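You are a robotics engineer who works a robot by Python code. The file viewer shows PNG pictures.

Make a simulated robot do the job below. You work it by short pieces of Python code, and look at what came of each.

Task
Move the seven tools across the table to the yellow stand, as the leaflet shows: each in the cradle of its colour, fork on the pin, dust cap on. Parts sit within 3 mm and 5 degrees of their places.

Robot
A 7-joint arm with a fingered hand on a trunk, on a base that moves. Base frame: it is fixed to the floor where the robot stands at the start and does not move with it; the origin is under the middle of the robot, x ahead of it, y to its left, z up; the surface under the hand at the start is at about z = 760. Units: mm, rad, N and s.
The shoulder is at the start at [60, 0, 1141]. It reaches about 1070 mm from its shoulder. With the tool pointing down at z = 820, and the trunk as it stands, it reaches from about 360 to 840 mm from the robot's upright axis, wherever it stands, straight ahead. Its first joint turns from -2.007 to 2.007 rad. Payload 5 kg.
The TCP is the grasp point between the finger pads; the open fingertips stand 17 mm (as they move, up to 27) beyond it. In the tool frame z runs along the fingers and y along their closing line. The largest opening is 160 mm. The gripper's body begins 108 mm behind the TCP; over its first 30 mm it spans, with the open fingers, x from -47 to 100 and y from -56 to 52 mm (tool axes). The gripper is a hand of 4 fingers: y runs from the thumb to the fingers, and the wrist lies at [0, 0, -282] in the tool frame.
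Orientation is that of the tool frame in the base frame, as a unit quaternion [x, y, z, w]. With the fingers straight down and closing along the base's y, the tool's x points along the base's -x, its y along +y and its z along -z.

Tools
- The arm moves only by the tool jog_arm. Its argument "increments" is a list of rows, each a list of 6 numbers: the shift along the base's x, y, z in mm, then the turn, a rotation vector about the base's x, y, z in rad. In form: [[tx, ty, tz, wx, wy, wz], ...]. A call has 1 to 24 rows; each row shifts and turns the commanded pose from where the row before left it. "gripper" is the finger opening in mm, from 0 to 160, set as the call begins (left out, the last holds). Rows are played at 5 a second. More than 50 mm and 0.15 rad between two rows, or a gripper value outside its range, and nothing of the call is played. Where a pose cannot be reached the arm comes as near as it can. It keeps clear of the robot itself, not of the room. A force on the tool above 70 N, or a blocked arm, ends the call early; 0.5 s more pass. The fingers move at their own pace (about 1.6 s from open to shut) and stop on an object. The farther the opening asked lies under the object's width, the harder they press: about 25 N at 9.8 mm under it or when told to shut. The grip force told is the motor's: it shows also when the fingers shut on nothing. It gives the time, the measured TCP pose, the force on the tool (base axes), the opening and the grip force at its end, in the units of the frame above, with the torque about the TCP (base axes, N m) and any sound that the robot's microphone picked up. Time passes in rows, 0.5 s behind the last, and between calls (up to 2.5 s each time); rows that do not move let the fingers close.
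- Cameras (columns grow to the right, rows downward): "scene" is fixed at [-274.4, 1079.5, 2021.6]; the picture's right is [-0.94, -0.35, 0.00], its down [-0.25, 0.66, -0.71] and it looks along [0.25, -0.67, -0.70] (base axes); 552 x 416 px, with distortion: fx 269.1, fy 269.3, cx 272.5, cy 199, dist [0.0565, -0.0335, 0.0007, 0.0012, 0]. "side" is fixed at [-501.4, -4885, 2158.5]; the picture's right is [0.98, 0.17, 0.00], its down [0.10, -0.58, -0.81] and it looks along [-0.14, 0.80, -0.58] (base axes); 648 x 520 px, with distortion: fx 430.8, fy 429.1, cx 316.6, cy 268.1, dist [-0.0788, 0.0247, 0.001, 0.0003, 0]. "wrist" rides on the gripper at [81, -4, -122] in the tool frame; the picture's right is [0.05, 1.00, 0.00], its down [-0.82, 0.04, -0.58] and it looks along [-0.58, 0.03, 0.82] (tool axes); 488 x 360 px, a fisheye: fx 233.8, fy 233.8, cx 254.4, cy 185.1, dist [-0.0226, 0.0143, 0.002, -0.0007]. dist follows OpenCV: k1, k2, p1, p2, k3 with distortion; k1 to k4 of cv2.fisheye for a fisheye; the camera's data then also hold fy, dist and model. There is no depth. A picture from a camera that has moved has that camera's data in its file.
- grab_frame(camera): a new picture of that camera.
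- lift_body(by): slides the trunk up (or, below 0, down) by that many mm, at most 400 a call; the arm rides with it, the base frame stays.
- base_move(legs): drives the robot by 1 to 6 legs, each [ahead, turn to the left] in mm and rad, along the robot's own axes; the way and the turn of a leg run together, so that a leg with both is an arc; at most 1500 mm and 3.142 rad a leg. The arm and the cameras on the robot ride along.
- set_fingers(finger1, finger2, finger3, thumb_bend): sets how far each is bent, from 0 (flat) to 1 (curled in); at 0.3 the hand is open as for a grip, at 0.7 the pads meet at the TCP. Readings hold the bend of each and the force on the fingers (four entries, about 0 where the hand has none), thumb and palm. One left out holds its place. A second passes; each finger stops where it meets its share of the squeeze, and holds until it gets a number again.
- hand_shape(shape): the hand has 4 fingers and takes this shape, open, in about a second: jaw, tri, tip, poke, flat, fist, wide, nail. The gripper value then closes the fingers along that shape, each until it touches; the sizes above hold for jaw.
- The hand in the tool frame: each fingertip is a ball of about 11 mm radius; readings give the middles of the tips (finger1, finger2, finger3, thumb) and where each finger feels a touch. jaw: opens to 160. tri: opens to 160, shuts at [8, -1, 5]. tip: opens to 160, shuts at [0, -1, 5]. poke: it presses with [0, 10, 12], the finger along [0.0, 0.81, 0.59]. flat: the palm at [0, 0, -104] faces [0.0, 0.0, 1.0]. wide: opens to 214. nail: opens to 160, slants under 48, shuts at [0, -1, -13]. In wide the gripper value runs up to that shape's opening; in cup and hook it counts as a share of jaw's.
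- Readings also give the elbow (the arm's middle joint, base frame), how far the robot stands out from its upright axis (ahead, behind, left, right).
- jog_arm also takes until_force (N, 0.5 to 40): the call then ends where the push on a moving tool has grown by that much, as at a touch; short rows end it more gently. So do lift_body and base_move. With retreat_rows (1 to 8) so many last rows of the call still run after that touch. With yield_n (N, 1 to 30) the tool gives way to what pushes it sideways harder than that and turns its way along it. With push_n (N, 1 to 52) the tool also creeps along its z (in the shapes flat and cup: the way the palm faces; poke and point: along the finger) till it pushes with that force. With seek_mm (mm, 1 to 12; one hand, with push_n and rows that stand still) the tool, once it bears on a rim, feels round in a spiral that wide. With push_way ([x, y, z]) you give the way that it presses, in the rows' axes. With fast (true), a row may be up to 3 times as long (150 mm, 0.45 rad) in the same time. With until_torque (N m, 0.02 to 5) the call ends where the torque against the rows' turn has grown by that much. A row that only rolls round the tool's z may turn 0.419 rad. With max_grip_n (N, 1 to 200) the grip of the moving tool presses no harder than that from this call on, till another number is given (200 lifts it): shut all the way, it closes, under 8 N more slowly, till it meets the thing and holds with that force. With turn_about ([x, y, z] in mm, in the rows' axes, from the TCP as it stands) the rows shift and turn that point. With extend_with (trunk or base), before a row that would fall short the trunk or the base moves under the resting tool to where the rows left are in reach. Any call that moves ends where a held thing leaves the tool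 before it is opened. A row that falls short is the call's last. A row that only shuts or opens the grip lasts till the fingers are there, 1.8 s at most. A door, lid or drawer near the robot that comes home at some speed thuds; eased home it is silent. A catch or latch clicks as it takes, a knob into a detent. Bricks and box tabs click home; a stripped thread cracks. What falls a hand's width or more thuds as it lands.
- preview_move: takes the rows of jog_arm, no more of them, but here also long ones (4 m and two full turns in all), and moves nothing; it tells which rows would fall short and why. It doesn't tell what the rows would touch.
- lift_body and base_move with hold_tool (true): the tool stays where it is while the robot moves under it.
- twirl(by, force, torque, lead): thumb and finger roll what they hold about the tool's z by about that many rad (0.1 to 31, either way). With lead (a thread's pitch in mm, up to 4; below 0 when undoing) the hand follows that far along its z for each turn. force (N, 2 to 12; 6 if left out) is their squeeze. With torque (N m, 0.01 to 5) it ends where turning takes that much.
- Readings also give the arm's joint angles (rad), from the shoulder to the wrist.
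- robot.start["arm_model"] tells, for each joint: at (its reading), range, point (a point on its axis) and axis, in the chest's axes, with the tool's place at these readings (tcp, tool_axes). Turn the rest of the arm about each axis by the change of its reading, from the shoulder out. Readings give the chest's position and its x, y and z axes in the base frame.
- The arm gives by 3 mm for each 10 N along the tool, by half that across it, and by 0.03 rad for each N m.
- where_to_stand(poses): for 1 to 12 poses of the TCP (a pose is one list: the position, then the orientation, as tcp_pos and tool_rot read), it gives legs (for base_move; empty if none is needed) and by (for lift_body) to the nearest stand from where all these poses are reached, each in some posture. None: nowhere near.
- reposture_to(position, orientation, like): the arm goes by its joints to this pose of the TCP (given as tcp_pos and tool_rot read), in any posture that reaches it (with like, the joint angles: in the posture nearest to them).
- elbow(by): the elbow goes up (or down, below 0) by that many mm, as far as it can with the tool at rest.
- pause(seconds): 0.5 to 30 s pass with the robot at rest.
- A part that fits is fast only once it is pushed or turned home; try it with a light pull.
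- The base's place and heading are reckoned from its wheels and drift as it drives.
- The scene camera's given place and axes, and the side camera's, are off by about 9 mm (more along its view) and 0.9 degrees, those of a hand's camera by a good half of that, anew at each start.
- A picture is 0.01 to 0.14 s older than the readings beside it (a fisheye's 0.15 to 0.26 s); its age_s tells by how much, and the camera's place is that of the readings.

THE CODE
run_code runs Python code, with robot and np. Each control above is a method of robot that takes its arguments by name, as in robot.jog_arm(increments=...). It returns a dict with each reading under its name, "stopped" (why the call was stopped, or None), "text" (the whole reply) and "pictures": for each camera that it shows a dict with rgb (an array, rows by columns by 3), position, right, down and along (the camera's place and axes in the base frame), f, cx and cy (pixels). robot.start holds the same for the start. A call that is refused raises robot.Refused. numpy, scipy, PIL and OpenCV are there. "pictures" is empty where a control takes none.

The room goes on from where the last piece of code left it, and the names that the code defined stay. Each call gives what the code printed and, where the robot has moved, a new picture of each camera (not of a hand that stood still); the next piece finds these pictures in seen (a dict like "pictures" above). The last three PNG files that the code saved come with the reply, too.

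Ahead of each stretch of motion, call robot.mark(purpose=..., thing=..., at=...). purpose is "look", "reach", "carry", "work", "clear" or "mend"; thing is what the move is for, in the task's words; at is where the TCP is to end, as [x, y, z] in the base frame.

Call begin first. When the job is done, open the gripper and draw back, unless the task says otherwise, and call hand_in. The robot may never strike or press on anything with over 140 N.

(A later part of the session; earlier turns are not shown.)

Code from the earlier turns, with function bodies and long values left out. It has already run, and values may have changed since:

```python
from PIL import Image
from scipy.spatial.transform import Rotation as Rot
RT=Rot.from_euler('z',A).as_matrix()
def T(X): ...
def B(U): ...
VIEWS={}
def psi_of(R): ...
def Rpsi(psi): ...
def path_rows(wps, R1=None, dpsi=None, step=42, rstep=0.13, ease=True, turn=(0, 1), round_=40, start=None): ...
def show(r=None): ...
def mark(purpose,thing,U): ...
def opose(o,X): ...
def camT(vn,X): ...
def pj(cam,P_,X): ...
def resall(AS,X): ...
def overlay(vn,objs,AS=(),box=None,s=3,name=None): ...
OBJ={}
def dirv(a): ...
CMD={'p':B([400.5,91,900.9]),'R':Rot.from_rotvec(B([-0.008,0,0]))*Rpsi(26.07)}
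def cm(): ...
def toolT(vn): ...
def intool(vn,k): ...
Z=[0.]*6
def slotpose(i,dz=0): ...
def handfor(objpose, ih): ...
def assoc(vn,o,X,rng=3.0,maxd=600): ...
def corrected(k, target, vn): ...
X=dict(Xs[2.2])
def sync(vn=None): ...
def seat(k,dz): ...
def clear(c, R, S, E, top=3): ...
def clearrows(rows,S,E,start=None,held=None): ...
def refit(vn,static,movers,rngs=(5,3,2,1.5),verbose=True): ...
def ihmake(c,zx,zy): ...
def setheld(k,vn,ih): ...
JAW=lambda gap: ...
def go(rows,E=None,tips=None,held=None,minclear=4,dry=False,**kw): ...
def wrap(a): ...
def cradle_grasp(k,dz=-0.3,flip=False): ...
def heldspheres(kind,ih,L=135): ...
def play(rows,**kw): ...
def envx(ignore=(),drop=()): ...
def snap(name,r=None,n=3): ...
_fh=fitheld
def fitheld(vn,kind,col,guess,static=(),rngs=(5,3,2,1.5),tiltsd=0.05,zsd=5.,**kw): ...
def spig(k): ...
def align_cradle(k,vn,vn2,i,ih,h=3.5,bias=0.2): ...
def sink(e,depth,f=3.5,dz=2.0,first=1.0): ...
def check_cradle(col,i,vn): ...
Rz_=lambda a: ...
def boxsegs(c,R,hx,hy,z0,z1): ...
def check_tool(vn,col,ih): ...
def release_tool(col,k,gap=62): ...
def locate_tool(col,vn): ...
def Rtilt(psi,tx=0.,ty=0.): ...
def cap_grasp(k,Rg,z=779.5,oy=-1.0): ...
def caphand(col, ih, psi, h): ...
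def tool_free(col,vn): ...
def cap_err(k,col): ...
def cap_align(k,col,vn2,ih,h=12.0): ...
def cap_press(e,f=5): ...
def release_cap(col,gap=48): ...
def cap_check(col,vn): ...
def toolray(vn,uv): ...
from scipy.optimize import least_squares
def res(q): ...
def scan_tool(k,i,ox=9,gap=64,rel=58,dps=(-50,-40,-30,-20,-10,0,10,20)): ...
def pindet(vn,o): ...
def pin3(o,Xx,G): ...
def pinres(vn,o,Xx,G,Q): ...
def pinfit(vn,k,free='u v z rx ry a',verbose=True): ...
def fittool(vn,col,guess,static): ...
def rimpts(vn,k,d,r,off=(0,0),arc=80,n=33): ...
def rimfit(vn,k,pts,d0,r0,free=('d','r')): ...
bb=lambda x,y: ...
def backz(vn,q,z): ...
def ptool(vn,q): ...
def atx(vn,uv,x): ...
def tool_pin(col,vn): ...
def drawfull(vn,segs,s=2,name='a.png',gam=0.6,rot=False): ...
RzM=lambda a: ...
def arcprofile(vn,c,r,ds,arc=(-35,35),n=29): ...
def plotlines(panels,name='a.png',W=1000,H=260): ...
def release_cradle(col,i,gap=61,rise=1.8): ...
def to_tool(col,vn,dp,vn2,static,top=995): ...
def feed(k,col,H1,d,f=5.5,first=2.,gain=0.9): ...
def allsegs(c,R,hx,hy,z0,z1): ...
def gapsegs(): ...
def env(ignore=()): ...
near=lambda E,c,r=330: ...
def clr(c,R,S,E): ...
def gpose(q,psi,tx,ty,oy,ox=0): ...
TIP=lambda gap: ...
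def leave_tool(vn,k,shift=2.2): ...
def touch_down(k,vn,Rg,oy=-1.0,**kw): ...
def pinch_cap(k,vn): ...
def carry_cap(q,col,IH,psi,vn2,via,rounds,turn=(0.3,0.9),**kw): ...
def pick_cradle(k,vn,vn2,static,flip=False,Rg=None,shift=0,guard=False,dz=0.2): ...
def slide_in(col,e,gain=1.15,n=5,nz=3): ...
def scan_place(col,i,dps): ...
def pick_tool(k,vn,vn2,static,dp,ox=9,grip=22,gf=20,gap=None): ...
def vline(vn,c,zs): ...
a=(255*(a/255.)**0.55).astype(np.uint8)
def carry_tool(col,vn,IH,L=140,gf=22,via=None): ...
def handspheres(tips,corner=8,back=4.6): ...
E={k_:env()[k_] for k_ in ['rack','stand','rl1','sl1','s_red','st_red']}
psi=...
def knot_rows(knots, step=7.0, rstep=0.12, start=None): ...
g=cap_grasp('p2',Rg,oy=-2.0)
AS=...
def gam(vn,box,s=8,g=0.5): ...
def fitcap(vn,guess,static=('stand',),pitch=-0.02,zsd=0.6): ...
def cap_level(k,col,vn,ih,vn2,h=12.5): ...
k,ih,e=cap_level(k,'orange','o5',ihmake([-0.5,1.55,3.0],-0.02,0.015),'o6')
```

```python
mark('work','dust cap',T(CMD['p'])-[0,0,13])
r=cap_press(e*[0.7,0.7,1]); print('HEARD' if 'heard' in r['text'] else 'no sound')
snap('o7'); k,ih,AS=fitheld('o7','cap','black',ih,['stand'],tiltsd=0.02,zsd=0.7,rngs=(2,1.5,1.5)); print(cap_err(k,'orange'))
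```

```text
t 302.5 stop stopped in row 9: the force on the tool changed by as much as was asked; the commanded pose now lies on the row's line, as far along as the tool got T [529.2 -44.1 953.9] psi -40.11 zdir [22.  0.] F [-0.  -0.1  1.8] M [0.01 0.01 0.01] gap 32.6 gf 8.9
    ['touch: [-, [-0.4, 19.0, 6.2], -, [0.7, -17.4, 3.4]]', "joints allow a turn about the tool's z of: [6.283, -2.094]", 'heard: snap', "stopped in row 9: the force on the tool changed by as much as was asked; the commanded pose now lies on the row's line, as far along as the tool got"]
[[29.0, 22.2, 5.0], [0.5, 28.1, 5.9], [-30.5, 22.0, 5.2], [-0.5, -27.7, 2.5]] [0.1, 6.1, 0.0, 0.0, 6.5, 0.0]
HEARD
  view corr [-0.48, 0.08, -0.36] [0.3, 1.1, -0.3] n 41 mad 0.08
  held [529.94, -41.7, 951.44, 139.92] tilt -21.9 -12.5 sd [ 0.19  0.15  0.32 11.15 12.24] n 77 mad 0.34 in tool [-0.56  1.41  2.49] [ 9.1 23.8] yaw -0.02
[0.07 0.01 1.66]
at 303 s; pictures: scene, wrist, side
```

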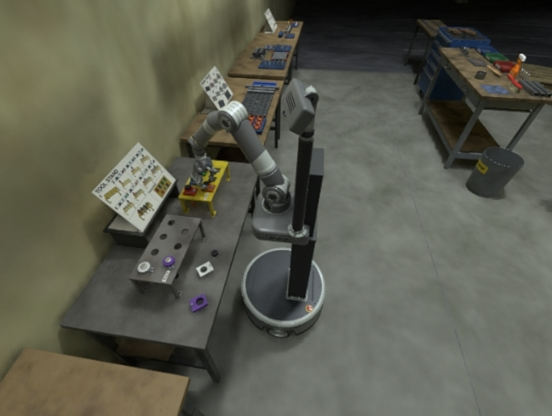

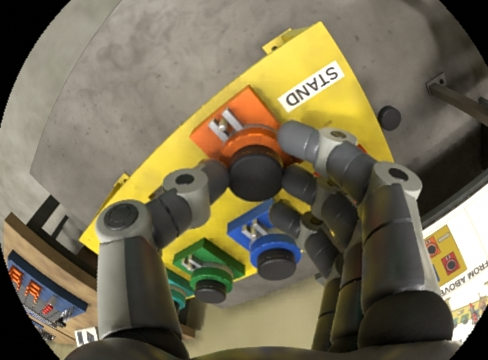

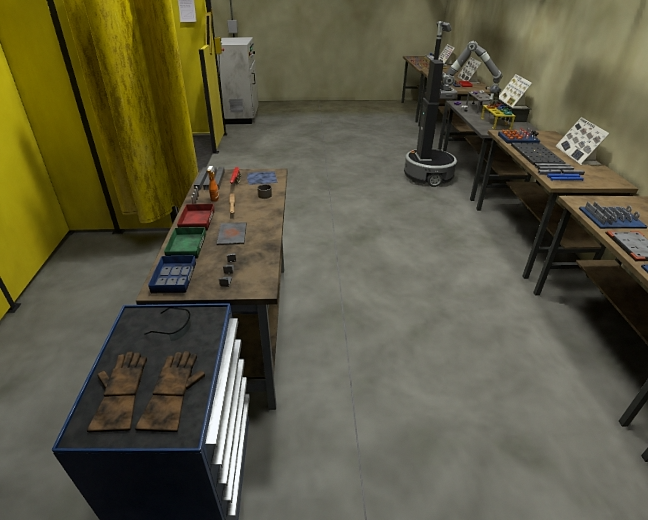

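```python
release_cap('orange')
snap('o8'); cap_check('orange','o8')
E=env(['c_white']); g,psi=cradle_grasp('c_white',dz=0.2); a=X['c_white.a']; print(g,psi)
for tx,ty,sh in[(0,0,0),(0,0,2),(0.02,0,2),(0.02,0.02,2),(0.02,-0.02,2),(0.035,0.0,2),(0.035,0.02,2),(0.035,-0.02,2)]:
    Rg=Rtilt(psi,tx,ty); gg=g+dirv(a)*sh
    print(tx,ty,sh,clear(gg,Rg,handspheres(JAW(72)),E,2),clear(gg,Rg,handspheres(JAW(72),corner=2),E,1), min(clear(gg+[0,0,h],Rg,handspheres(JAW(72)),E,1)+[h] for h in range(40,200,10)))
```

```text
t 303.7 stop None T [530.3 -43.3 952.6] psi -40.11 zdir [22.  0.] F [ 0.2 -0.5 -0.5] M [-0.02 -0.01  0.01] gap 48.2 gf 0.0
    ['mean force: [-0.23, -0.15, 1.08]', "joints allow a turn about the tool's z of: [6.283, -2.094]"]
None
  cap orange [529.46 -41.48 951.78] off the tool [-0.6   0.54 16.  ] n 93 mad 0.38
Traceback (most recent call last):
  File "code174", line 3, in <module>
    E=env(['c_white']); g,psi=cradle_grasp('c_white',dz=0.2); a=X['c_white.a']; print(g,psi)
                              ~~~~~~~~~~~~^^^^^^^^^^^^^^^^^^
  File "code49", line 24, in cradle_grasp
    ty=T(Rpsi(psi).as_matrix()[:,1])
         ~~~~^^^^^
  File "code8", line 10, in Rpsi
    def Rpsi(psi): return Rdown(A+np.radians(psi))
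                                ~^~~~~~~~~~~~~~~~
TypeError: unsupported operand type(s) for +: 'dict' and 'float'
at 304 s; pictures: scene, wrist, side
```

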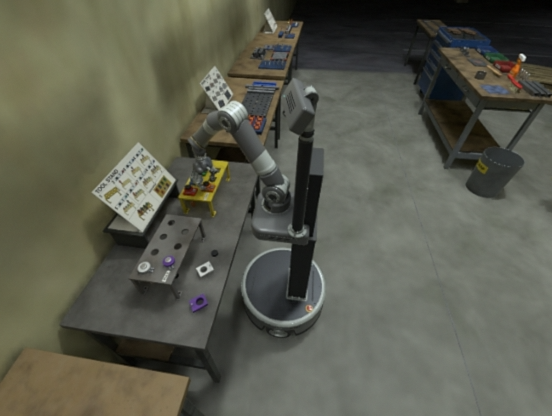

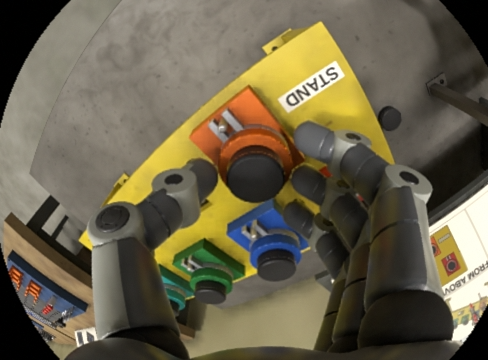

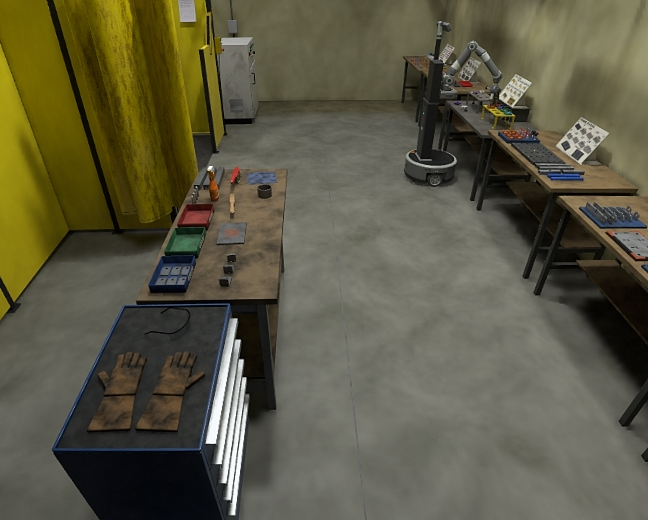

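```python
A=float(np.arctan2(RT[1,0],RT[0,0])); print(np.degrees(A),psi_of(Rpsi(30)))
E=env(['c_white']); g,psi=cradle_grasp('c_white',dz=0.2); a=X['c_white.a']; print(g,psi)
for tx,ty,sh in[(0,0,0),(0,0,2),(0.02,0,2),(0.02,0.02,2),(0.02,-0.02,2),(0.035,0.0,2),(0.035,0.02,2),(0.035,-0.02,2)]:
    Rg=Rtilt(psi,tx,ty); gg=g+dirv(a)*sh
    print(tx,ty,sh,clear(gg,Rg,handspheres(JAW(72)),E,2),clear(gg,Rg,handspheres(JAW(72),corner=2),E,1), min(clear(gg+[0,0,h],Rg,handspheres(JAW(72)),E,1)+[h] for h in range(40,200,10)))
```

```text
11.5 30.000000000000004
[398.93 429.45 786.3 ] 43.85252593633834
0 0 0 [(3.0, 'rack', 'body'), (54.2, 'c_purple', 'f3')] [(0.5, 'rack', 'body')] [(12.1, 'rack', 'thumb'), 60]
0 0 2 [(4.5, 'rack', 'body'), (55.2, 'c_purple', 'f3')] [(2.0, 'rack', 'body')] [(13.6, 'rack', 'thumb'), 60]
0.02 0 2 [(6.2, 'rack', 'body'), (54.5, 'c_purple', 'f3')] [(3.7, 'rack', 'body')] [(14.5, 'rack', 'thumb'), 60]
0.02 0.02 2 [(4.4, 'rack', 'body'), (54.2, 'c_purple', 'f3')] [(1.9, 'rack', 'body')] [(13.5, 'rack', 'thumb'), 60]
0.02 -0.02 2 [(8.0, 'rack', 'body'), (54.8, 'c_purple', 'f3')] [(5.5, 'rack', 'body')] [(15.4, 'rack', 'thumb'), 60]
0.035 0.0 2 [(7.5, 'rack', 'body'), (54.0, 'c_purple', 'f3')] [(4.9, 'rack', 'body')] [(15.1, 'rack', 'thumb'), 60]
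0.035 0.02 2 [(5.6, 'rack', 'body'), (53.7, 'c_purple', 'f3')] [(3.1, 'rack', 'body')] [(14.2, 'rack', 'thumb'), 60]
0.035 -0.02 2 [(9.2, 'rack', 'body'), (54.4, 'c_purple', 'f3')] [(6.7, 'rack', 'body')] [(16.0, 'rack', 'thumb'), 60]
at 304 s; pictures: none, as the robot has not moved
```

```python
sync('o8'); g0=T(CMD['p']); Rg=Rtilt(psi,0.012,-0.028); gg=g+dirv(a)*2; h=gg+[-5,0,42]
up_=[[0,0,7,0,0,0],[0,0,16,0,0,0]]; st=(CMD['p']+[0,0,23],CMD['R'])
rows=up_+path_rows([[g0[0]-3,g0[1]+6,994],[h[0]-8,h[1]-10,985],[h[0]-6,h[1],880],h],Rg,start=st,turn=(0.05,0.8),round_=[12,80,30],step=48)+[Z,Z]
c1=clearrows(rows[:2],handspheres(JAW(76)),env(['st_orange'])); c2=clearrows(rows[2:],handspheres(JAW(76)),env(),start=st); print(c1,c2,len(rows)); assert c1[0]>3 and c2[0]>12
mark('reach','white cradle',gg)
r=go(rows,gripper=76)
snap('q1'); AS=refit('q1',['p0'],['c_white'])
segs=gapsegs(); c,R=opose(OBJ['c_white'],X); segs+=boxsegs(c+R[:,0]*7,R,36,29,-15.7,0); drawfull('q1',segs,2.5,'a.png',0.8,True)
```

```text
(17.1, 'st_red', 'f3', 0) (21.4, 'rack', 'thumb', 16) 21
plan 21 rows; every row is in reach ; clear (99,)
t 308.1 stop None T [393.  426.7 828.1] psi 43.69 zdir [24. 11.] F [0.2 0.5 0.6] M [-0.01  0.02  0.02] gap 75.2 gf 0.1
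    ['mean force: [0.27, 0.36, -0.24]', "joints allow a turn about the tool's z of: [6.109, -2.094]"]
   meas-cmd [ 0.48 -1.34 -0.2 ] [ 0.4  4.7 -3. ]
  view corr [0.66, -0.33, 1.31] [0.1, -0.5, 0.1] n 350 mad 0.17
   c_white [405.53, 433.65, -136.43] moved [ 1.07 -0.15] n 285 in tool [-12.8   -3.03  42.61]
at 308 s; pictures: scene, wrist, side, a.png
```

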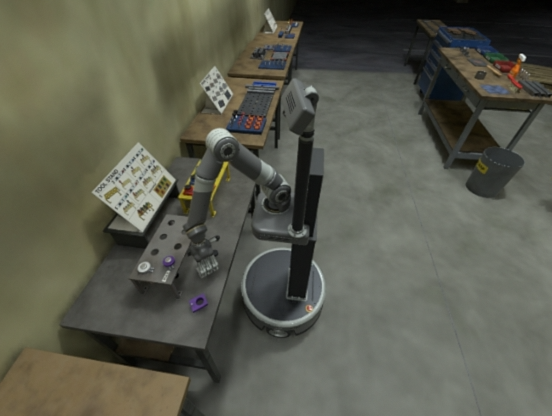

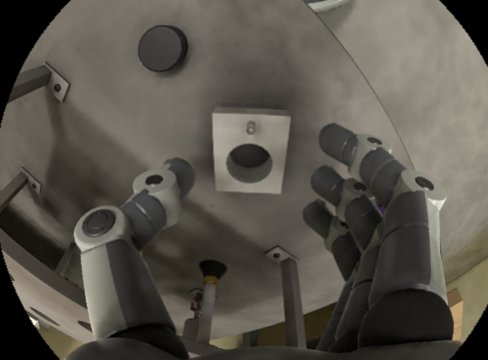

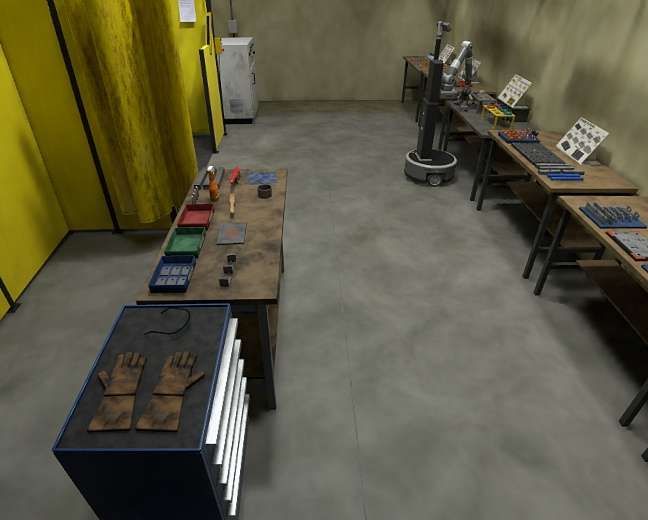

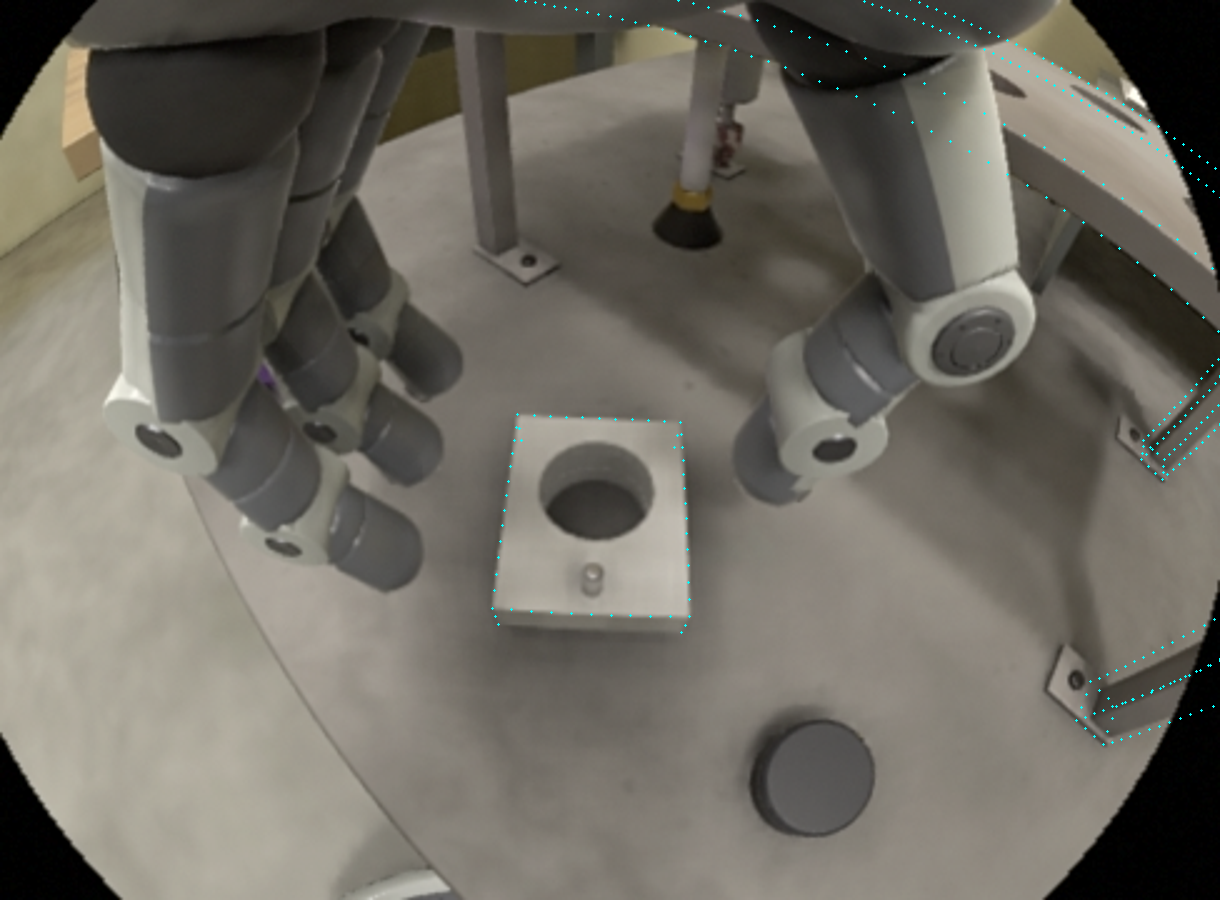

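```python
g,psi=cradle_grasp('c_white'); Rg=Rtilt(psi,0.012,-0.028)
k,IH,AS=pick_cradle('c_white','q1','q2',['p0'],Rg=Rg,shift=2,guard=True,dz=0.3)
sync('q2g'); g0=T(CMD['p']); hp,hR=handfor(slotpose(5,X['cH']+10),IH); print(hp,psi_of(hR),Rot.from_matrix(IH[1]@np.diag([1,-1,-1])).as_rotvec())
up_=[list(map(float,np.r_[B([-2,0,8]),0,0,0])),list(map(float,np.r_[B([-5,-2,20]),0,0,0]))]; st=(CMD['p']+B([-7,-2,28]),CMD['R'])
rows=up_+path_rows([[g0[0]-12,g0[1]-15,890],[g0[0],g0[1]-110,1003],[hp[0],hp[1],1003],hp],hR,start=st,turn=(0.2,0.85),round_=[30,70,28],step=48)+[Z,Z]
go(rows,env(),held=heldspheres('cradle',IH),dry=True); print(np.round(rows,2))
```

```text
t 310.2 stop None T [398.  429.  786.8] psi 43.79 zdir [31.  9.] F [-0.2  0.1  0. ] M [0.   0.01 0.  ] gap 75.2 gf 0.0
    ["joints allow a turn about the tool's z of: [6.109, -2.094]"]
   meas-cmd [-0.52  1.01  0.4 ] [-1.8 -2.2  3.7]
  view corr [0.07, -1.82, 0.21] [0.2, 0.5, -0.4] n 306 mad 0.19
   c_white [405.2, 433.67, -136.2] moved [-0.33  0.02] n 236 in tool [-9.6  -0.71  1.63]
t 311.5 stop None T [397.8 429.1 786.8] psi 43.69 zdir [32. 11.] F [ 0.4 -0.1 -0.1] M [-0.01  0.    0.  ] gap 54.3 gf 16.0
    ['mean force: [0.12, 0.05, 0.03]', 'touch: [[29.8, 29.5, 6.1], [-0.3, 29.0, 5.6], [-30.1, 29.4, 5.8], [0.4, -28.2, 2.6]]', "joints allow a turn about the tool's z of: [6.109, -2.094]"]
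[[30.0, 37.2, 6.0], [0.0, 37.9, 6.3], [-29.5, 36.4, 5.6], [-0.1, -39.0, 3.0]] [5.0, 4.5, 5.0, 0.0, 14.8, 0.0]
  view corr [0.5, -1.37, -1.05] [-0.6, -0.0, -0.1] n 73 mad 0.10
  held [404.92, 434.35, 785.39, -136.11] tilt 2.6 -3.6 sd [0.12 0.09 0.21 4.18 3.83 0.17] n 192 mad 0.21 in tool [-9.26 -0.15  1.01] [-26.1 -15.7] yaw -0.10
  loose [404.92, 434.35, 785.39, -136.11] tilt 2.6 -3.6 n 192 mad 0.21 spigot [405.01 434.41 759.85]
[ 521.45 -136.08  937.63] 0.5298195488836926 [-0.02  0.03 -0.  ]
plan 21 rows; every row is in reach ; clear (8.4, 'rack', 'body', 0)
[[ -1.96  -0.4    8.     0.     0.     0.  ]
 [ -4.5   -2.96  20.     0.     0.     0.  ]
 [ -0.71  -4.22  23.34   0.     0.     0.  ]
 [ -0.23 -10.76  46.1    0.     0.     0.  ]
 [  7.54 -25.08  39.25   0.     0.     0.  ]
 [ 10.02 -29.34  35.92  -0.     0.    -0.03]
 [ 13.93 -35.15  28.36  -0.     0.    -0.07]
 [ 18.72 -40.97  14.23  -0.     0.    -0.07]
 [ 21.11 -42.42   1.69  -0.     0.    -0.07]
 [ 21.32 -42.4    0.    -0.     0.    -0.07]
 [ 21.32 -42.4    0.    -0.     0.    -0.07]
 [ 21.32 -42.4    0.    -0.     0.    -0.07]
 [ 21.32 -42.4    0.    -0.     0.    -0.07]
 [ 21.32 -42.4    0.    -0.     0.    -0.07]
 [ 21.32 -42.4    0.    -0.     0.    -0.07]
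 [ 21.32 -42.4    0.    -0.     0.    -0.06]
 [ 18.96 -37.7  -13.52   0.     0.     0.  ]
 [  1.21  -2.4  -35.24   0.     0.     0.  ]
 [  0.     0.   -16.61   0.     0.     0.  ]
 [  0.     0.     0.     0.     0.     0.  ]
 [  0.     0.     0.     0.     0.     0.  ]]
at 312 s; pictures: scene, wrist, side
```

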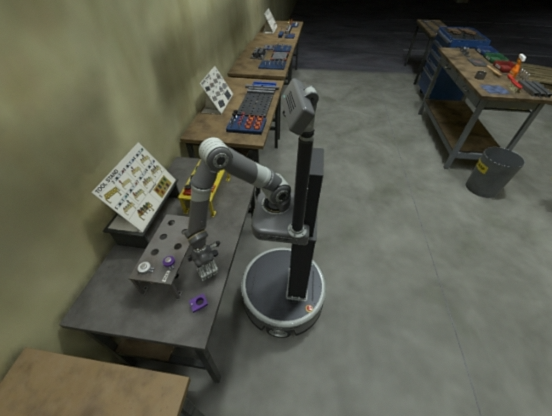

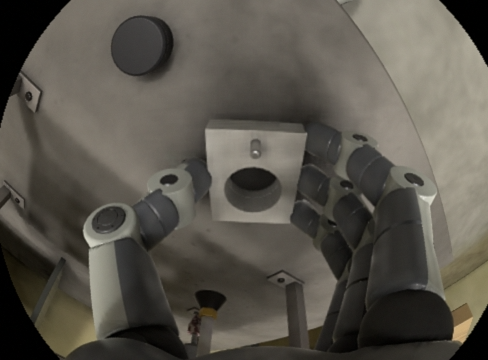

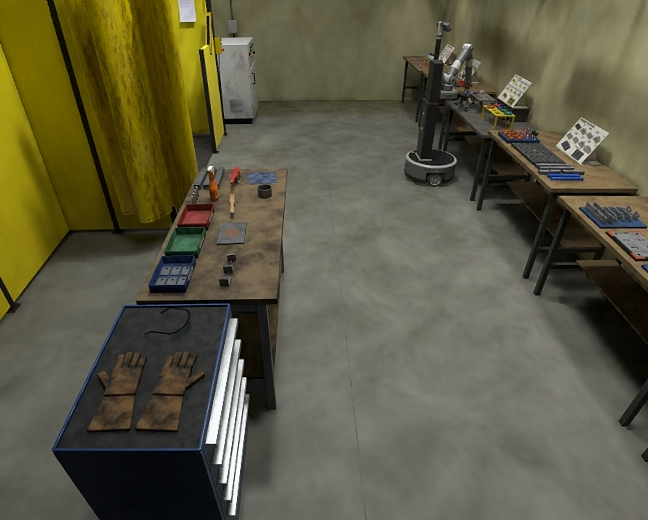

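```python
mark('carry','white cradle',hp-[0,0,20])
r=go(rows,env(),held=heldspheres('cradle',IH))
snap('q3'); k,IH,AS=fitheld('q3','cradle','white',IH,['stand'])
print(spig(k)-slotpose(5)[0], wrap(X[k+'.a']-180-X['stand.a']))
overlay('q3',[OBJ['stand'],OBJ[k]],AS,s=3,name='a.png')
```

```text
plan 21 rows; every row is in reach ; clear (8.4, 'rack', 'body', 0)
t 315.9 stop None T [ 522.8 -135.4  939.7] psi 0.33 zdir [ 25. -14.] F [ 0.8  0.6 -0.2] M [0.01 0.01 0.01] gap 53.7 gf 16.1
    ['mean force: [-0.1, -0.08, -0.79]', 'touch: [[29.6, 29.6, 5.4], [0.5, 29.3, 5.8], [-30.2, 28.6, 7.0], [-1.3, -28.7, 4.5]]', "joints allow a turn about the tool's z of: [6.283, -1.047]"]
   meas-cmd [1.34 0.64 2.07] [ 1.   1.5 -3.5]
  view corr [0.39, -0.1, 0.4] [-1.6, 0.1, -1.7] n 173 mad 0.13
  held [531.52, -135.18, 937.78, -179.41] tilt -0.6 -7.2 sd [0.09 0.04 0.17 5.23 2.53 0.13] n 174 mad 0.15 in tool [-9.38 -0.3   0.34] [-17.6 -13.1] yaw -0.14
  loose [531.52, -135.18, 937.78, -179.4] tilt -0.6 -7.2 n 174 mad 0.16 spigot [ 531.71 -135.2   912.23]
[ 0.97  0.97 10.91] -0.006193478344073355
at 316 s; pictures: scene, wrist, side, a.png
```

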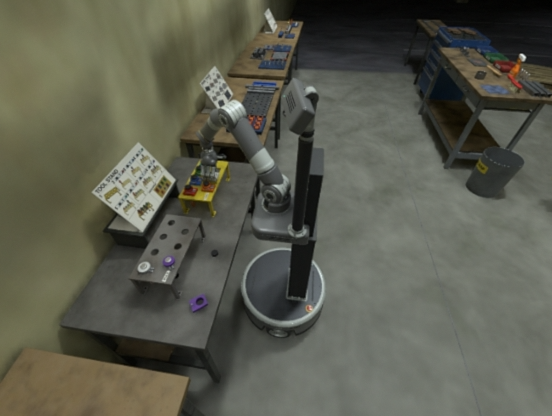

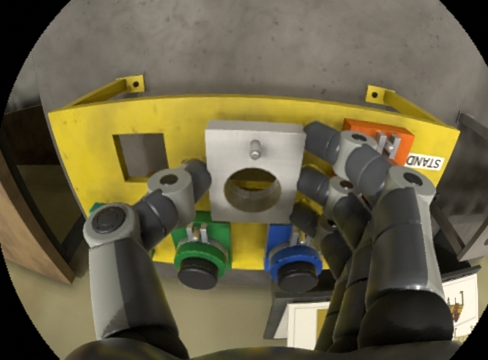

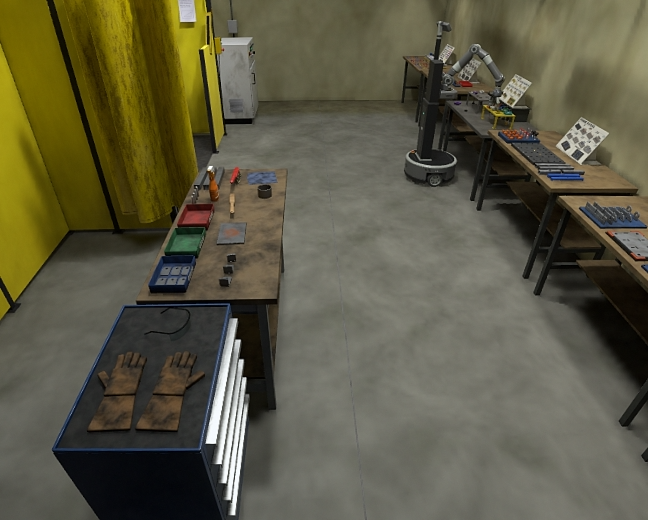

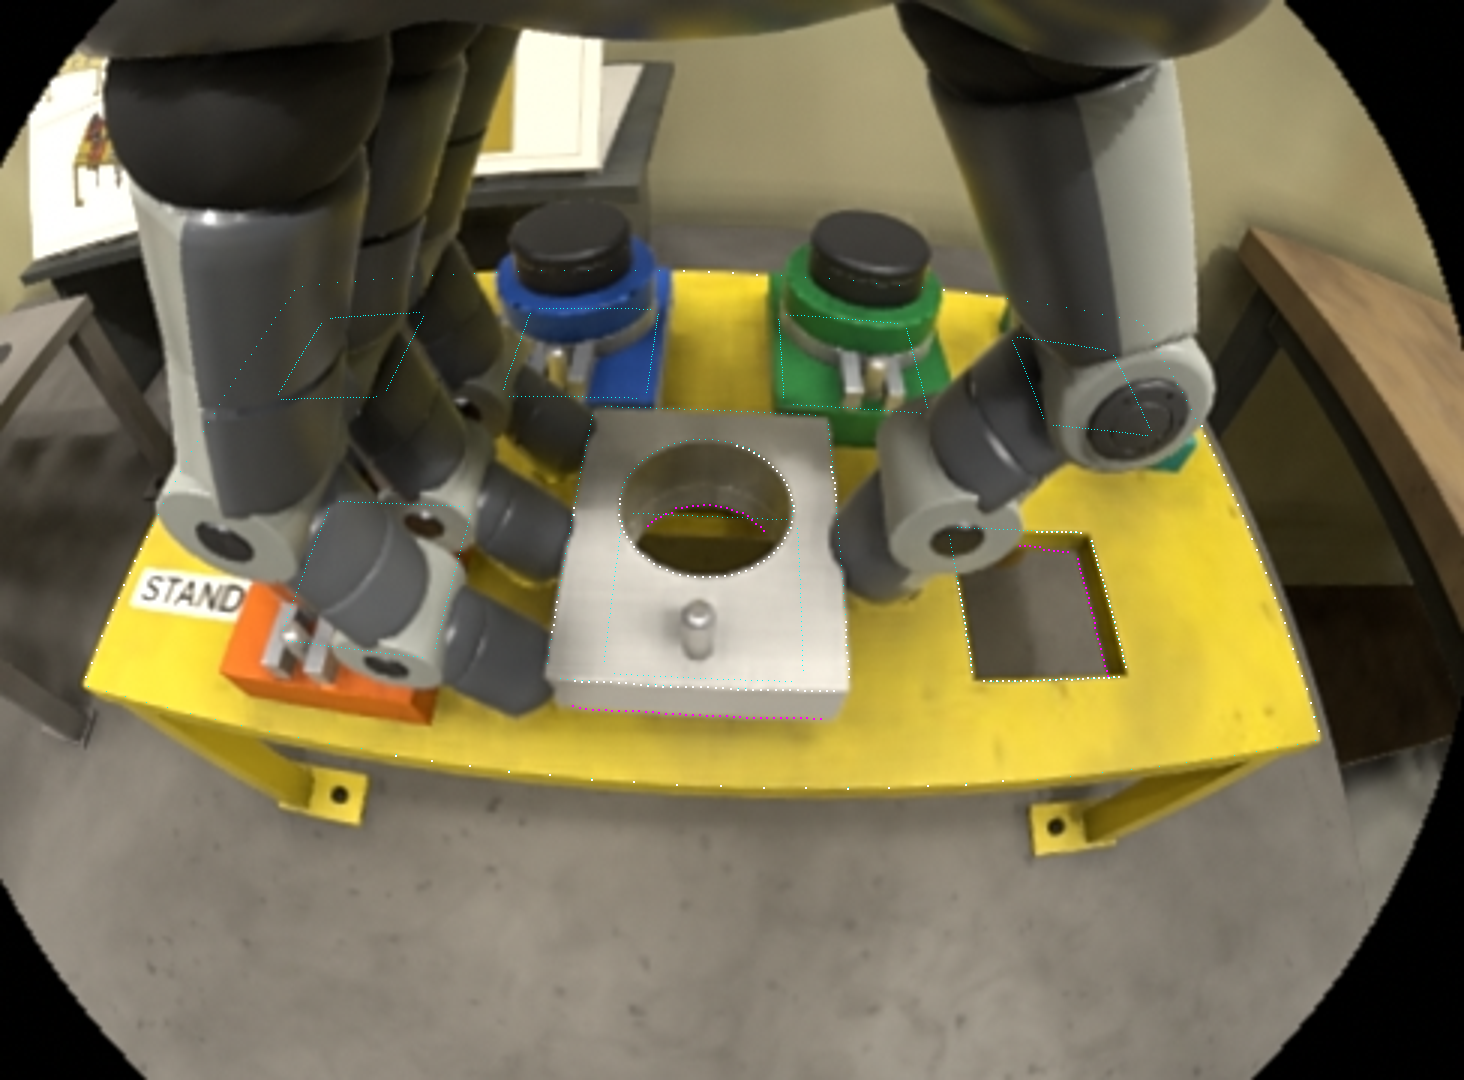

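```python
k,IH,e=align_cradle(k,'q3','q4',5,IH,h=2.5,bias=0.0)
c,R=toolT('q4'); print(clear(c-[e[0],e[1],9],Rot.from_matrix(RT@R),handspheres(JAW(61)),envx(drop=['stand']),2))
```

```text
t 317.1 stop None T [ 521.2 -135.7  931.3] psi 0.33 zdir [ 15. -13.] F [ 0.5  0.3 -0.8] M [-0.03 -0.    0.02] gap 53.7 gf 16.1
    ['mean force: [-0.44, -0.02, -0.55]', 'touch: [[29.9, 28.7, 5.9], [-0.3, 28.7, 5.7], [-29.4, 29.2, 7.1], [0.8, -29.3, 3.7]]', "joints allow a turn about the tool's z of: [6.283, -1.047]"]
  view corr [-2.01, -0.36, -1.18] [-1.0, -0.7, -1.3] n 170 mad 0.11
  held [529.28, -136.23, 929.66, -179.56] tilt -5.6 1.2 sd [0.09 0.04 0.16 4.54 2.47 0.12] n 173 mad 0.17 in tool [-9.37 -0.32  0.36] [-18.3  -8.5] yaw -0.05
  loose [529.28, -136.23, 929.66, -179.56] tilt -5.6 1.2 n 173 mad 0.16 spigot [ 529.24 -136.38  904.12]
  error [-1.49 -0.21  2.79] yaw -0.16
[(-0.2, 'st_orange', 'f2'), (6.3, 's_orange', 'f1')]
at 317 s; pictures: scene, wrist, side
```

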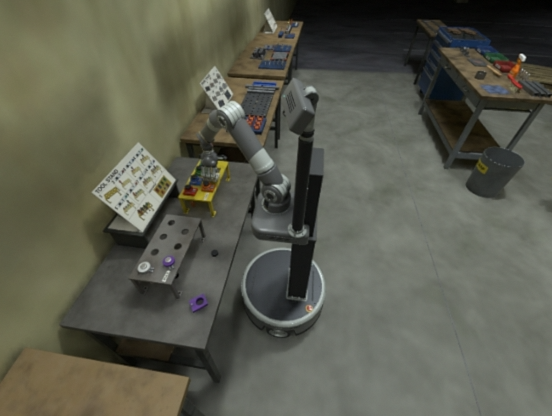

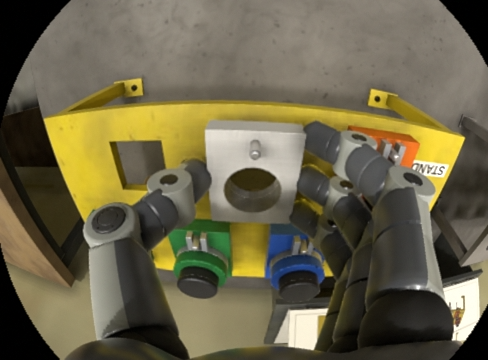

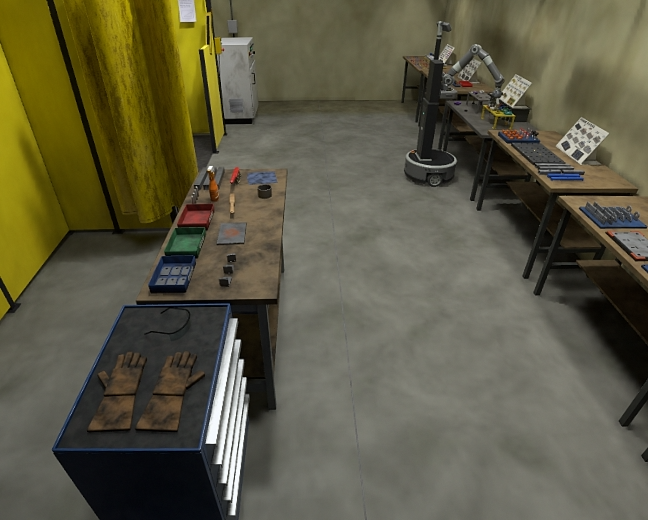

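```python
r=sink(e+[0.35,-0.25,0],e[2]+5.8,first=0.5)
snap('q5'); k,IH,AS=fitheld('q5','cradle','white',IH,['stand']); print(spig(k)-slotpose(5)[0])
```

```text
t 318.8 stop stopped in row 6: the force on the tool changed by as much as was asked; the commanded pose now lies on the row's line, as far along as the tool got T [ 521.7 -136.2  926.7] psi 0.44 zdir [ 15. -11.] F [ 0.1 -0.3  0.3] M [0.04 0.04 0.02] gap 53.7 gf 16.4
    ['touch: [[30.2, 29.3, 6.7], [0.4, 29.3, 6.4], [-30.7, 29.4, 6.9], [0.0, -28.9, 4.4]]', "joints allow a turn about the tool's z of: [6.283, -1.047]", "stopped in row 6: the force on the tool changed by as much as was asked; the commanded pose now lies on the row's line, as far along as the tool got"]
[5.3, 4.6, 5.0, 0.0, 14.9, 0.0] [[30.2, 29.3, 6.7], [0.4, 29.3, 6.4], [-30.7, 29.4, 6.9], [0.0, -28.9, 4.4]]
  view corr [-0.74, 0.97, 0.11] [-1.0, -1.2, -3.0] n 167 mad 0.15
  held [529.89, -136.09, 926.01, -179.51] tilt -1.8 5.5 sd [0.09 0.04 0.17 4.75 2.45 0.12] n 168 mad 0.15 in tool [-9.42 -0.37  0.32] [-20.5 -11.6] yaw -0.09
  loose [529.89, -136.09, 926.01, -179.51] tilt -1.8 5.5 n 168 mad 0.15 spigot [ 529.75 -136.14  900.47]
[-0.99  0.03 -0.86]
at 319 s; pictures: scene, wrist, side
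```

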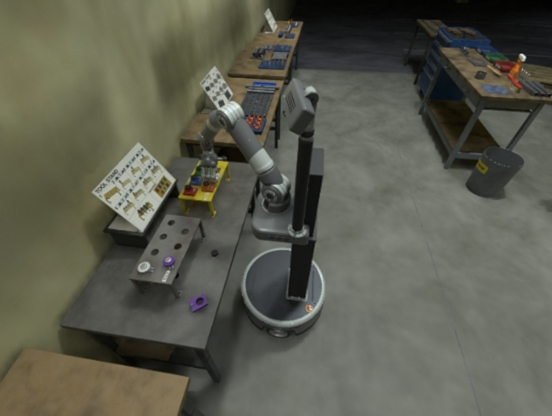

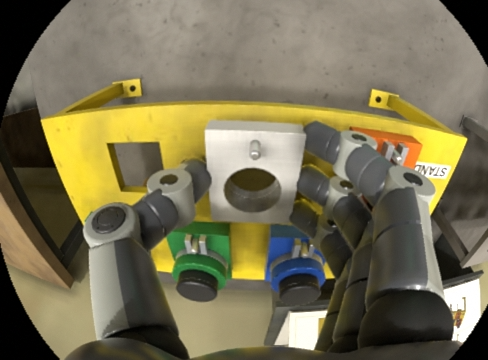

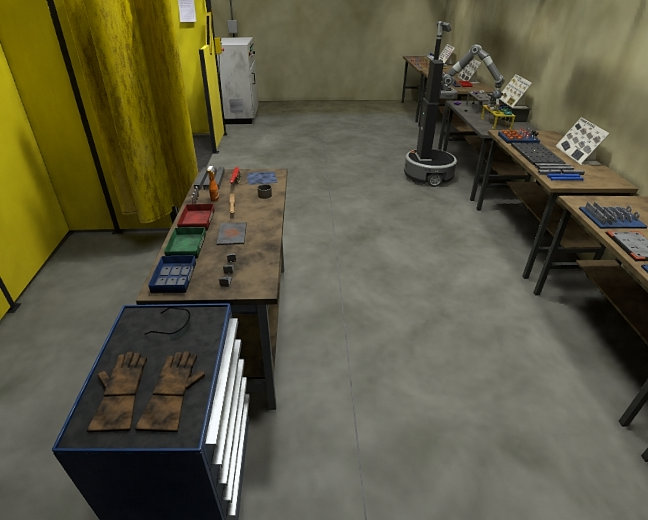

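```python
r=slide_in('white',np.array([-0.99,0.0,0]),gain=1.5,n=4,nz=4)
snap('q6'); k,IH,AS=fitheld('q6','cradle','white',IH,['stand']); print(spig(k)-slotpose(5)[0])
```

```text
t 320.7 stop None T [ 523.4 -136.5  923.5] psi 0.33 zdir [ 15. -13.] F [ 0.  -0.3  0.2] M [-0.   -0.01 -0.01] gap 53.2 gf 15.9
    ['mean force: [-0.27, 0.2, -0.96]', 'touch: [[30.5, 28.6, 6.0], [0.0, 28.3, 7.4], [-30.0, 28.0, 6.5], [0.2, -30.5, 3.8]]', "joints allow a turn about the tool's z of: [6.283, -1.047]"]
[5.7, 5.0, 4.7, 0.0, 15.2, 0.0] [[30.5, 28.6, 6.0], [0.0, 28.3, 7.4], [-30.0, 28.0, 6.5], [0.2, -30.5, 3.8]]
  view corr [-0.39, 0.39, 0.07] [-1.0, -0.6, -2.0] n 174 mad 0.12
  held [531.61, -135.96, 922.44, -179.52] tilt -8.8 5.0 sd [0.09 0.04 0.17 4.49 2.43 0.12] n 171 mad 0.17 in tool [-9.46 -0.51  0.62] [-20.8  -6.5] yaw -0.08
  loose [531.61, -135.96, 922.44, -179.52] tilt -8.8 5.0 n 171 mad 0.17 spigot [ 531.48 -136.19  896.9 ]
[ 0.75 -0.02 -4.43]
at 321 s; pictures: scene, wrist, side
```

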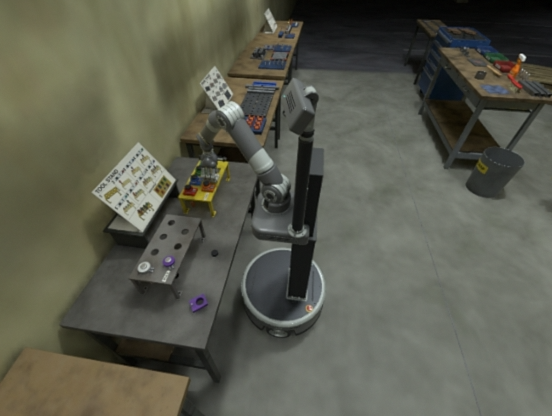

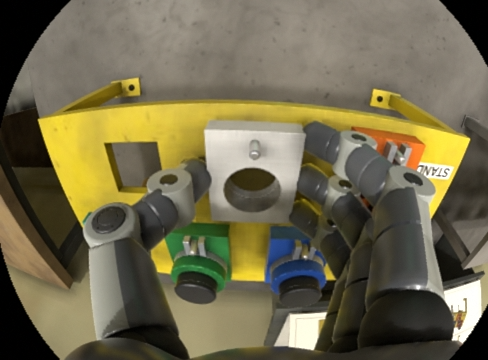

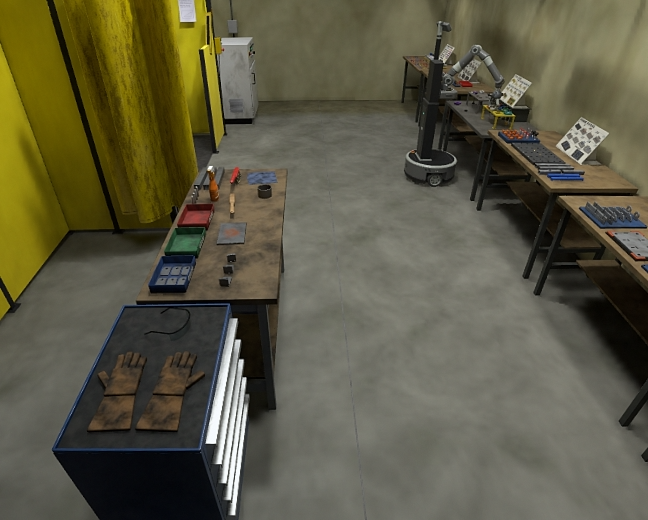

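```python
release_cradle('white',5,gap=61,rise=0.5)
snap('q7'); AS=check_cradle('white',5,'q7')
scan_tool('t_white',5,gap=66,rel=62,dps=(-60,-50,-40,-30,0,10,20))
scan_place('white',5,range(-60,31,5))
```

```text
t 322.0 stop None T [ 523.4 -136.4  923.8] psi 0.33 zdir [ 15. -13.] F [ 0.1  0.6 -0.1] M [-0.02  0.02  0.01] gap 60.4 gf 0.0
    ['mean force: [-0.16, 0.41, -0.73]', "joints allow a turn about the tool's z of: [6.283, -1.047]"]
None [0.0, 0.0, 0.0, 0.0, 0.0, 0.0]
  seated? [ 0.71 -0.24  0.13] tilt 1.3 -7.7 yaw 0.05 n 229 mad 0.20
  flat fit [ 0.73 -0.24  0.  ] yaw 0.02 mad 0.22
-60 -64 [(19.8, 't_purple', 'thumb')] [(3.2, 's_green', 'f3')]
-50 -54 [(23.6, 't_purple', 'thumb')] [(8.7, 's_green', 'f3')]
-40 -44 [(29.5, 't_purple', 'thumb')] [(6.8, 's_blue', 'f3')]
-30 -34 [(36.8, 't_purple', 'thumb')] [(2.6, 's_blue', 'f3')]
0 -4 [(62.0, 't_purple', 'thumb')] [(1.9, 'st_blue', 'f3')]
10 6 [(70.1, 't_purple', 'thumb')] [(5.7, 'st_orange', 'f2')]
20 16 [(67.9, 't_purple', 'f1')] [(2.1, 'st_orange', 'f3')]
-60 [(10.3, 'st_green', 'f3')] [(2.6, 's_green', 'f3')]
-55 [(10.5, 'st_green', 'f3')] [(4.3, 's_green', 'f3')]
-50 [(10.6, 's_green', 'f3')] [(7.2, 's_green', 'f3')]
-45 [(9.5, 's_green', 'f3')] [(10.7, 's_green', 'f3')]
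-40 [(9.3, 's_green', 'f3')] [(8.0, 's_blue', 'f3')]
-35 [(9.9, 's_green', 'f3')] [(4.9, 's_blue', 'f3')]
-30 [(11.4, 's_green', 'f3')] [(2.9, 's_blue', 'f3')]
-25 [(13.5, 's_green', 'f3')] [(2.3, 's_blue', 'f3')]
-20 [(13.0, 's_blue', 'f3')] [(2.4, 's_blue', 'f3')]
-15 [(10.8, 's_blue', 'f3')] [(1.4, 'st_blue', 'f3')]
-10 [(9.4, 's_blue', 'f3')] [(-0.9, 'st_blue', 'f3')]
-5 [(8.7, 's_blue', 'f3')] [(-0.8, 'st_blue', 'f3')]
0 [(9.0, 's_blue', 'f3')] [(1.5, 'st_blue', 'f3')]
5 [(9.9, 's_blue', 'f3')] [(4.5, 'st_blue', 'f3')]
10 [(10.6, 'st_blue', 'f3')] [(8.0, 'st_blue', 'f3')]
15 [(10.2, 'st_blue', 'f3')] [(9.4, 'st_orange', 'f2')]
20 [(10.9, 'st_blue', 'f3')] [(5.0, 'st_orange', 'f3')]
25 [(12.4, 'st_blue', 'f3')] [(1.4, 'st_orange', 'f3')]
30 [(14.6, 'st_blue', 'f3')] [(-1.0, 'st_orange', 'f3')]
at 322 s; pictures: scene, wrist, side
```

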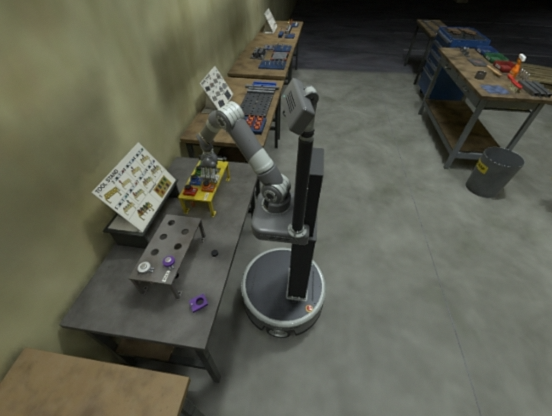

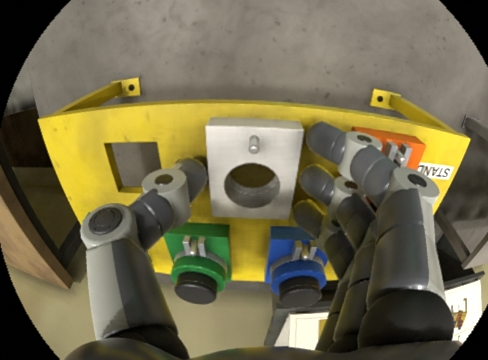

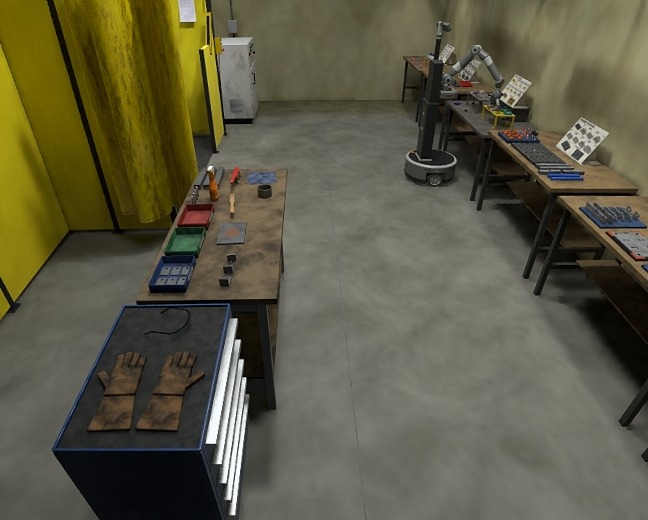

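```python
dp=-43
AS=to_tool('white','q7',dp,'s1',['t_purple'])
```

```text
(23.4, 't_white', 'f2', 15)
plan 21 rows; every row is in reach ; clear (99,)
t 326.5 stop None T [625.4 538.2 973.3] psi -46.78 zdir [ 5. -3.] F [ 0.3 -0.6  0. ] M [-0.01 -0.01  0.  ] gap 60.5 gf 0.1
    ['mean force: [0.24, -0.06, 0.04]', "joints allow a turn about the tool's z of: [4.887, -2.618]"]
   meas-cmd [ 0.01 -0.06  0.79] [-2.9 -5.2  2.8]
  view corr [0.5, -0.93, 1.19] [-0.4, -0.8, 0.2] n 280 mad 0.41
   t_white [619.86, 545.4, 176.82] moved [1.02 0.87] n 122 in tool [ 9.31  0.46 37.01]
at 327 s; pictures: scene, wrist, side
```

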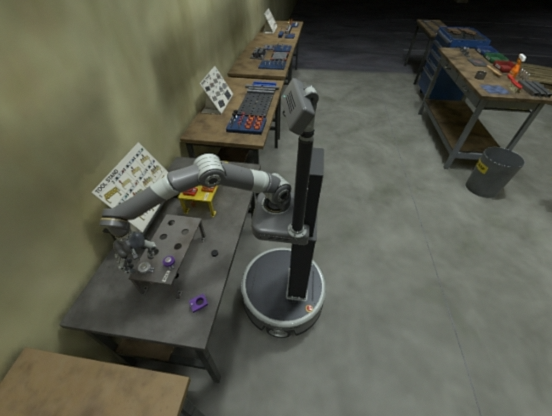

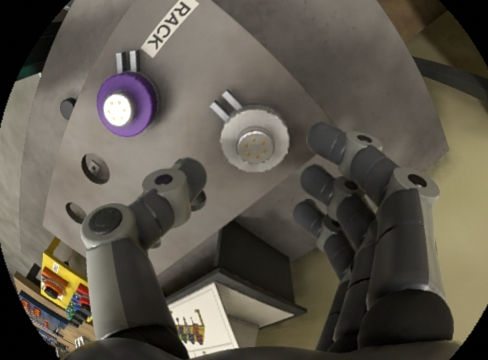

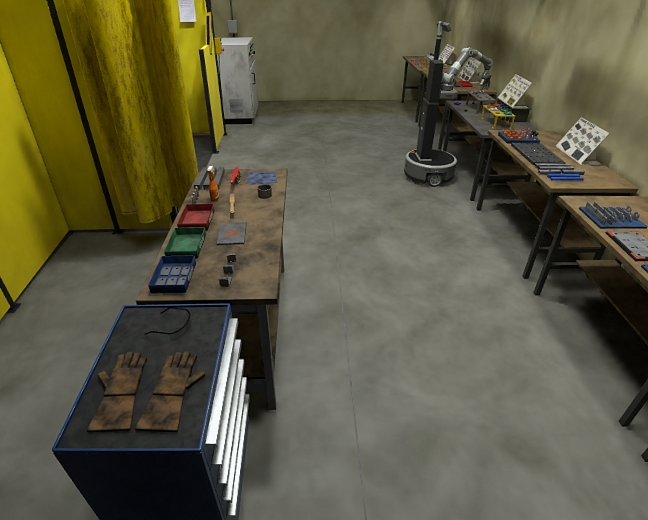

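```python
k,IH,AS=pick_tool('t_white','s1','s2',['t_purple'],dp,gap=66)
overlay('s2g',[OBJ[k]],AS,box=(185,85,325,225),s=6,name='z.png')
```

```text
t 327.8 stop None T [626.1 538.4 935.6] psi -46.16 zdir [-4. -3.] F [-0.5  0.3 -0.1] M [0.03 0.05 0.  ] gap 65.4 gf 0.0
    ["joints allow a turn about the tool's z of: [4.712, -2.793]"]
   meas-cmd [-0.34 -0.87 -1.11] [-2.5  3.7  0.3]
  view corr [-1.07, -1.12, 1.36] [-0.9, -0.7, -0.8] n 293 mad 0.32
   t_white [619.55, 544.63, 176.79] moved [-0.3  -0.77] n 132 in tool [ 9.41  0.17 -0.39]
t 329.1 stop None T [626.  538.  935.3] psi -46.19 zdir [-2. -4.] F [-1.  -1.1  0.2] M [ 0.03 -0.04 -0.03] gap 41.7 gf 19.9
    ['mean force: [-0.14, -0.28, 0.4]', 'touch: [[25.8, 22.6, 5.4], [2.5, 25.8, 7.6], -, [1.3, -22.7, 2.7]]', "joints allow a turn about the tool's z of: [4.712, -2.793]"]
[[29.2, 28.6, 6.6], [0.1, 33.3, 7.5], [-30.9, 24.7, 4.2], [0.0, -33.2, 3.0]] [3.7, 8.0, 0.1, 0.1, 12.8, 0.0]
  view corr [-0.49, -1.06, 0.13] [-0.8, -0.3, -0.8] n 161 mad 0.26
  held [620.8, 545.46, 936.57, 176.79] tilt 2.0 -6.9 sd [0.18 0.16 0.46 7.61 7.98 1.5 ] n 81 mad 0.38 in tool [ 9.26  1.25 -1.06] [ 2.  -9.7] yaw -42.95
  pinfit [620.45 545.93 937.7 ] a 177.48 tilt 9.6 11.6 sd [0.12 0.11 0.23 0.   0.   0.18] n 88 mad 0.16 pins 6 rms 0.06 in tool [ 9.84  1.32 -2.19] [-16.4  -1.6] yaw -43.65
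at 329 s; pictures: scene, wrist, side, z.png
```

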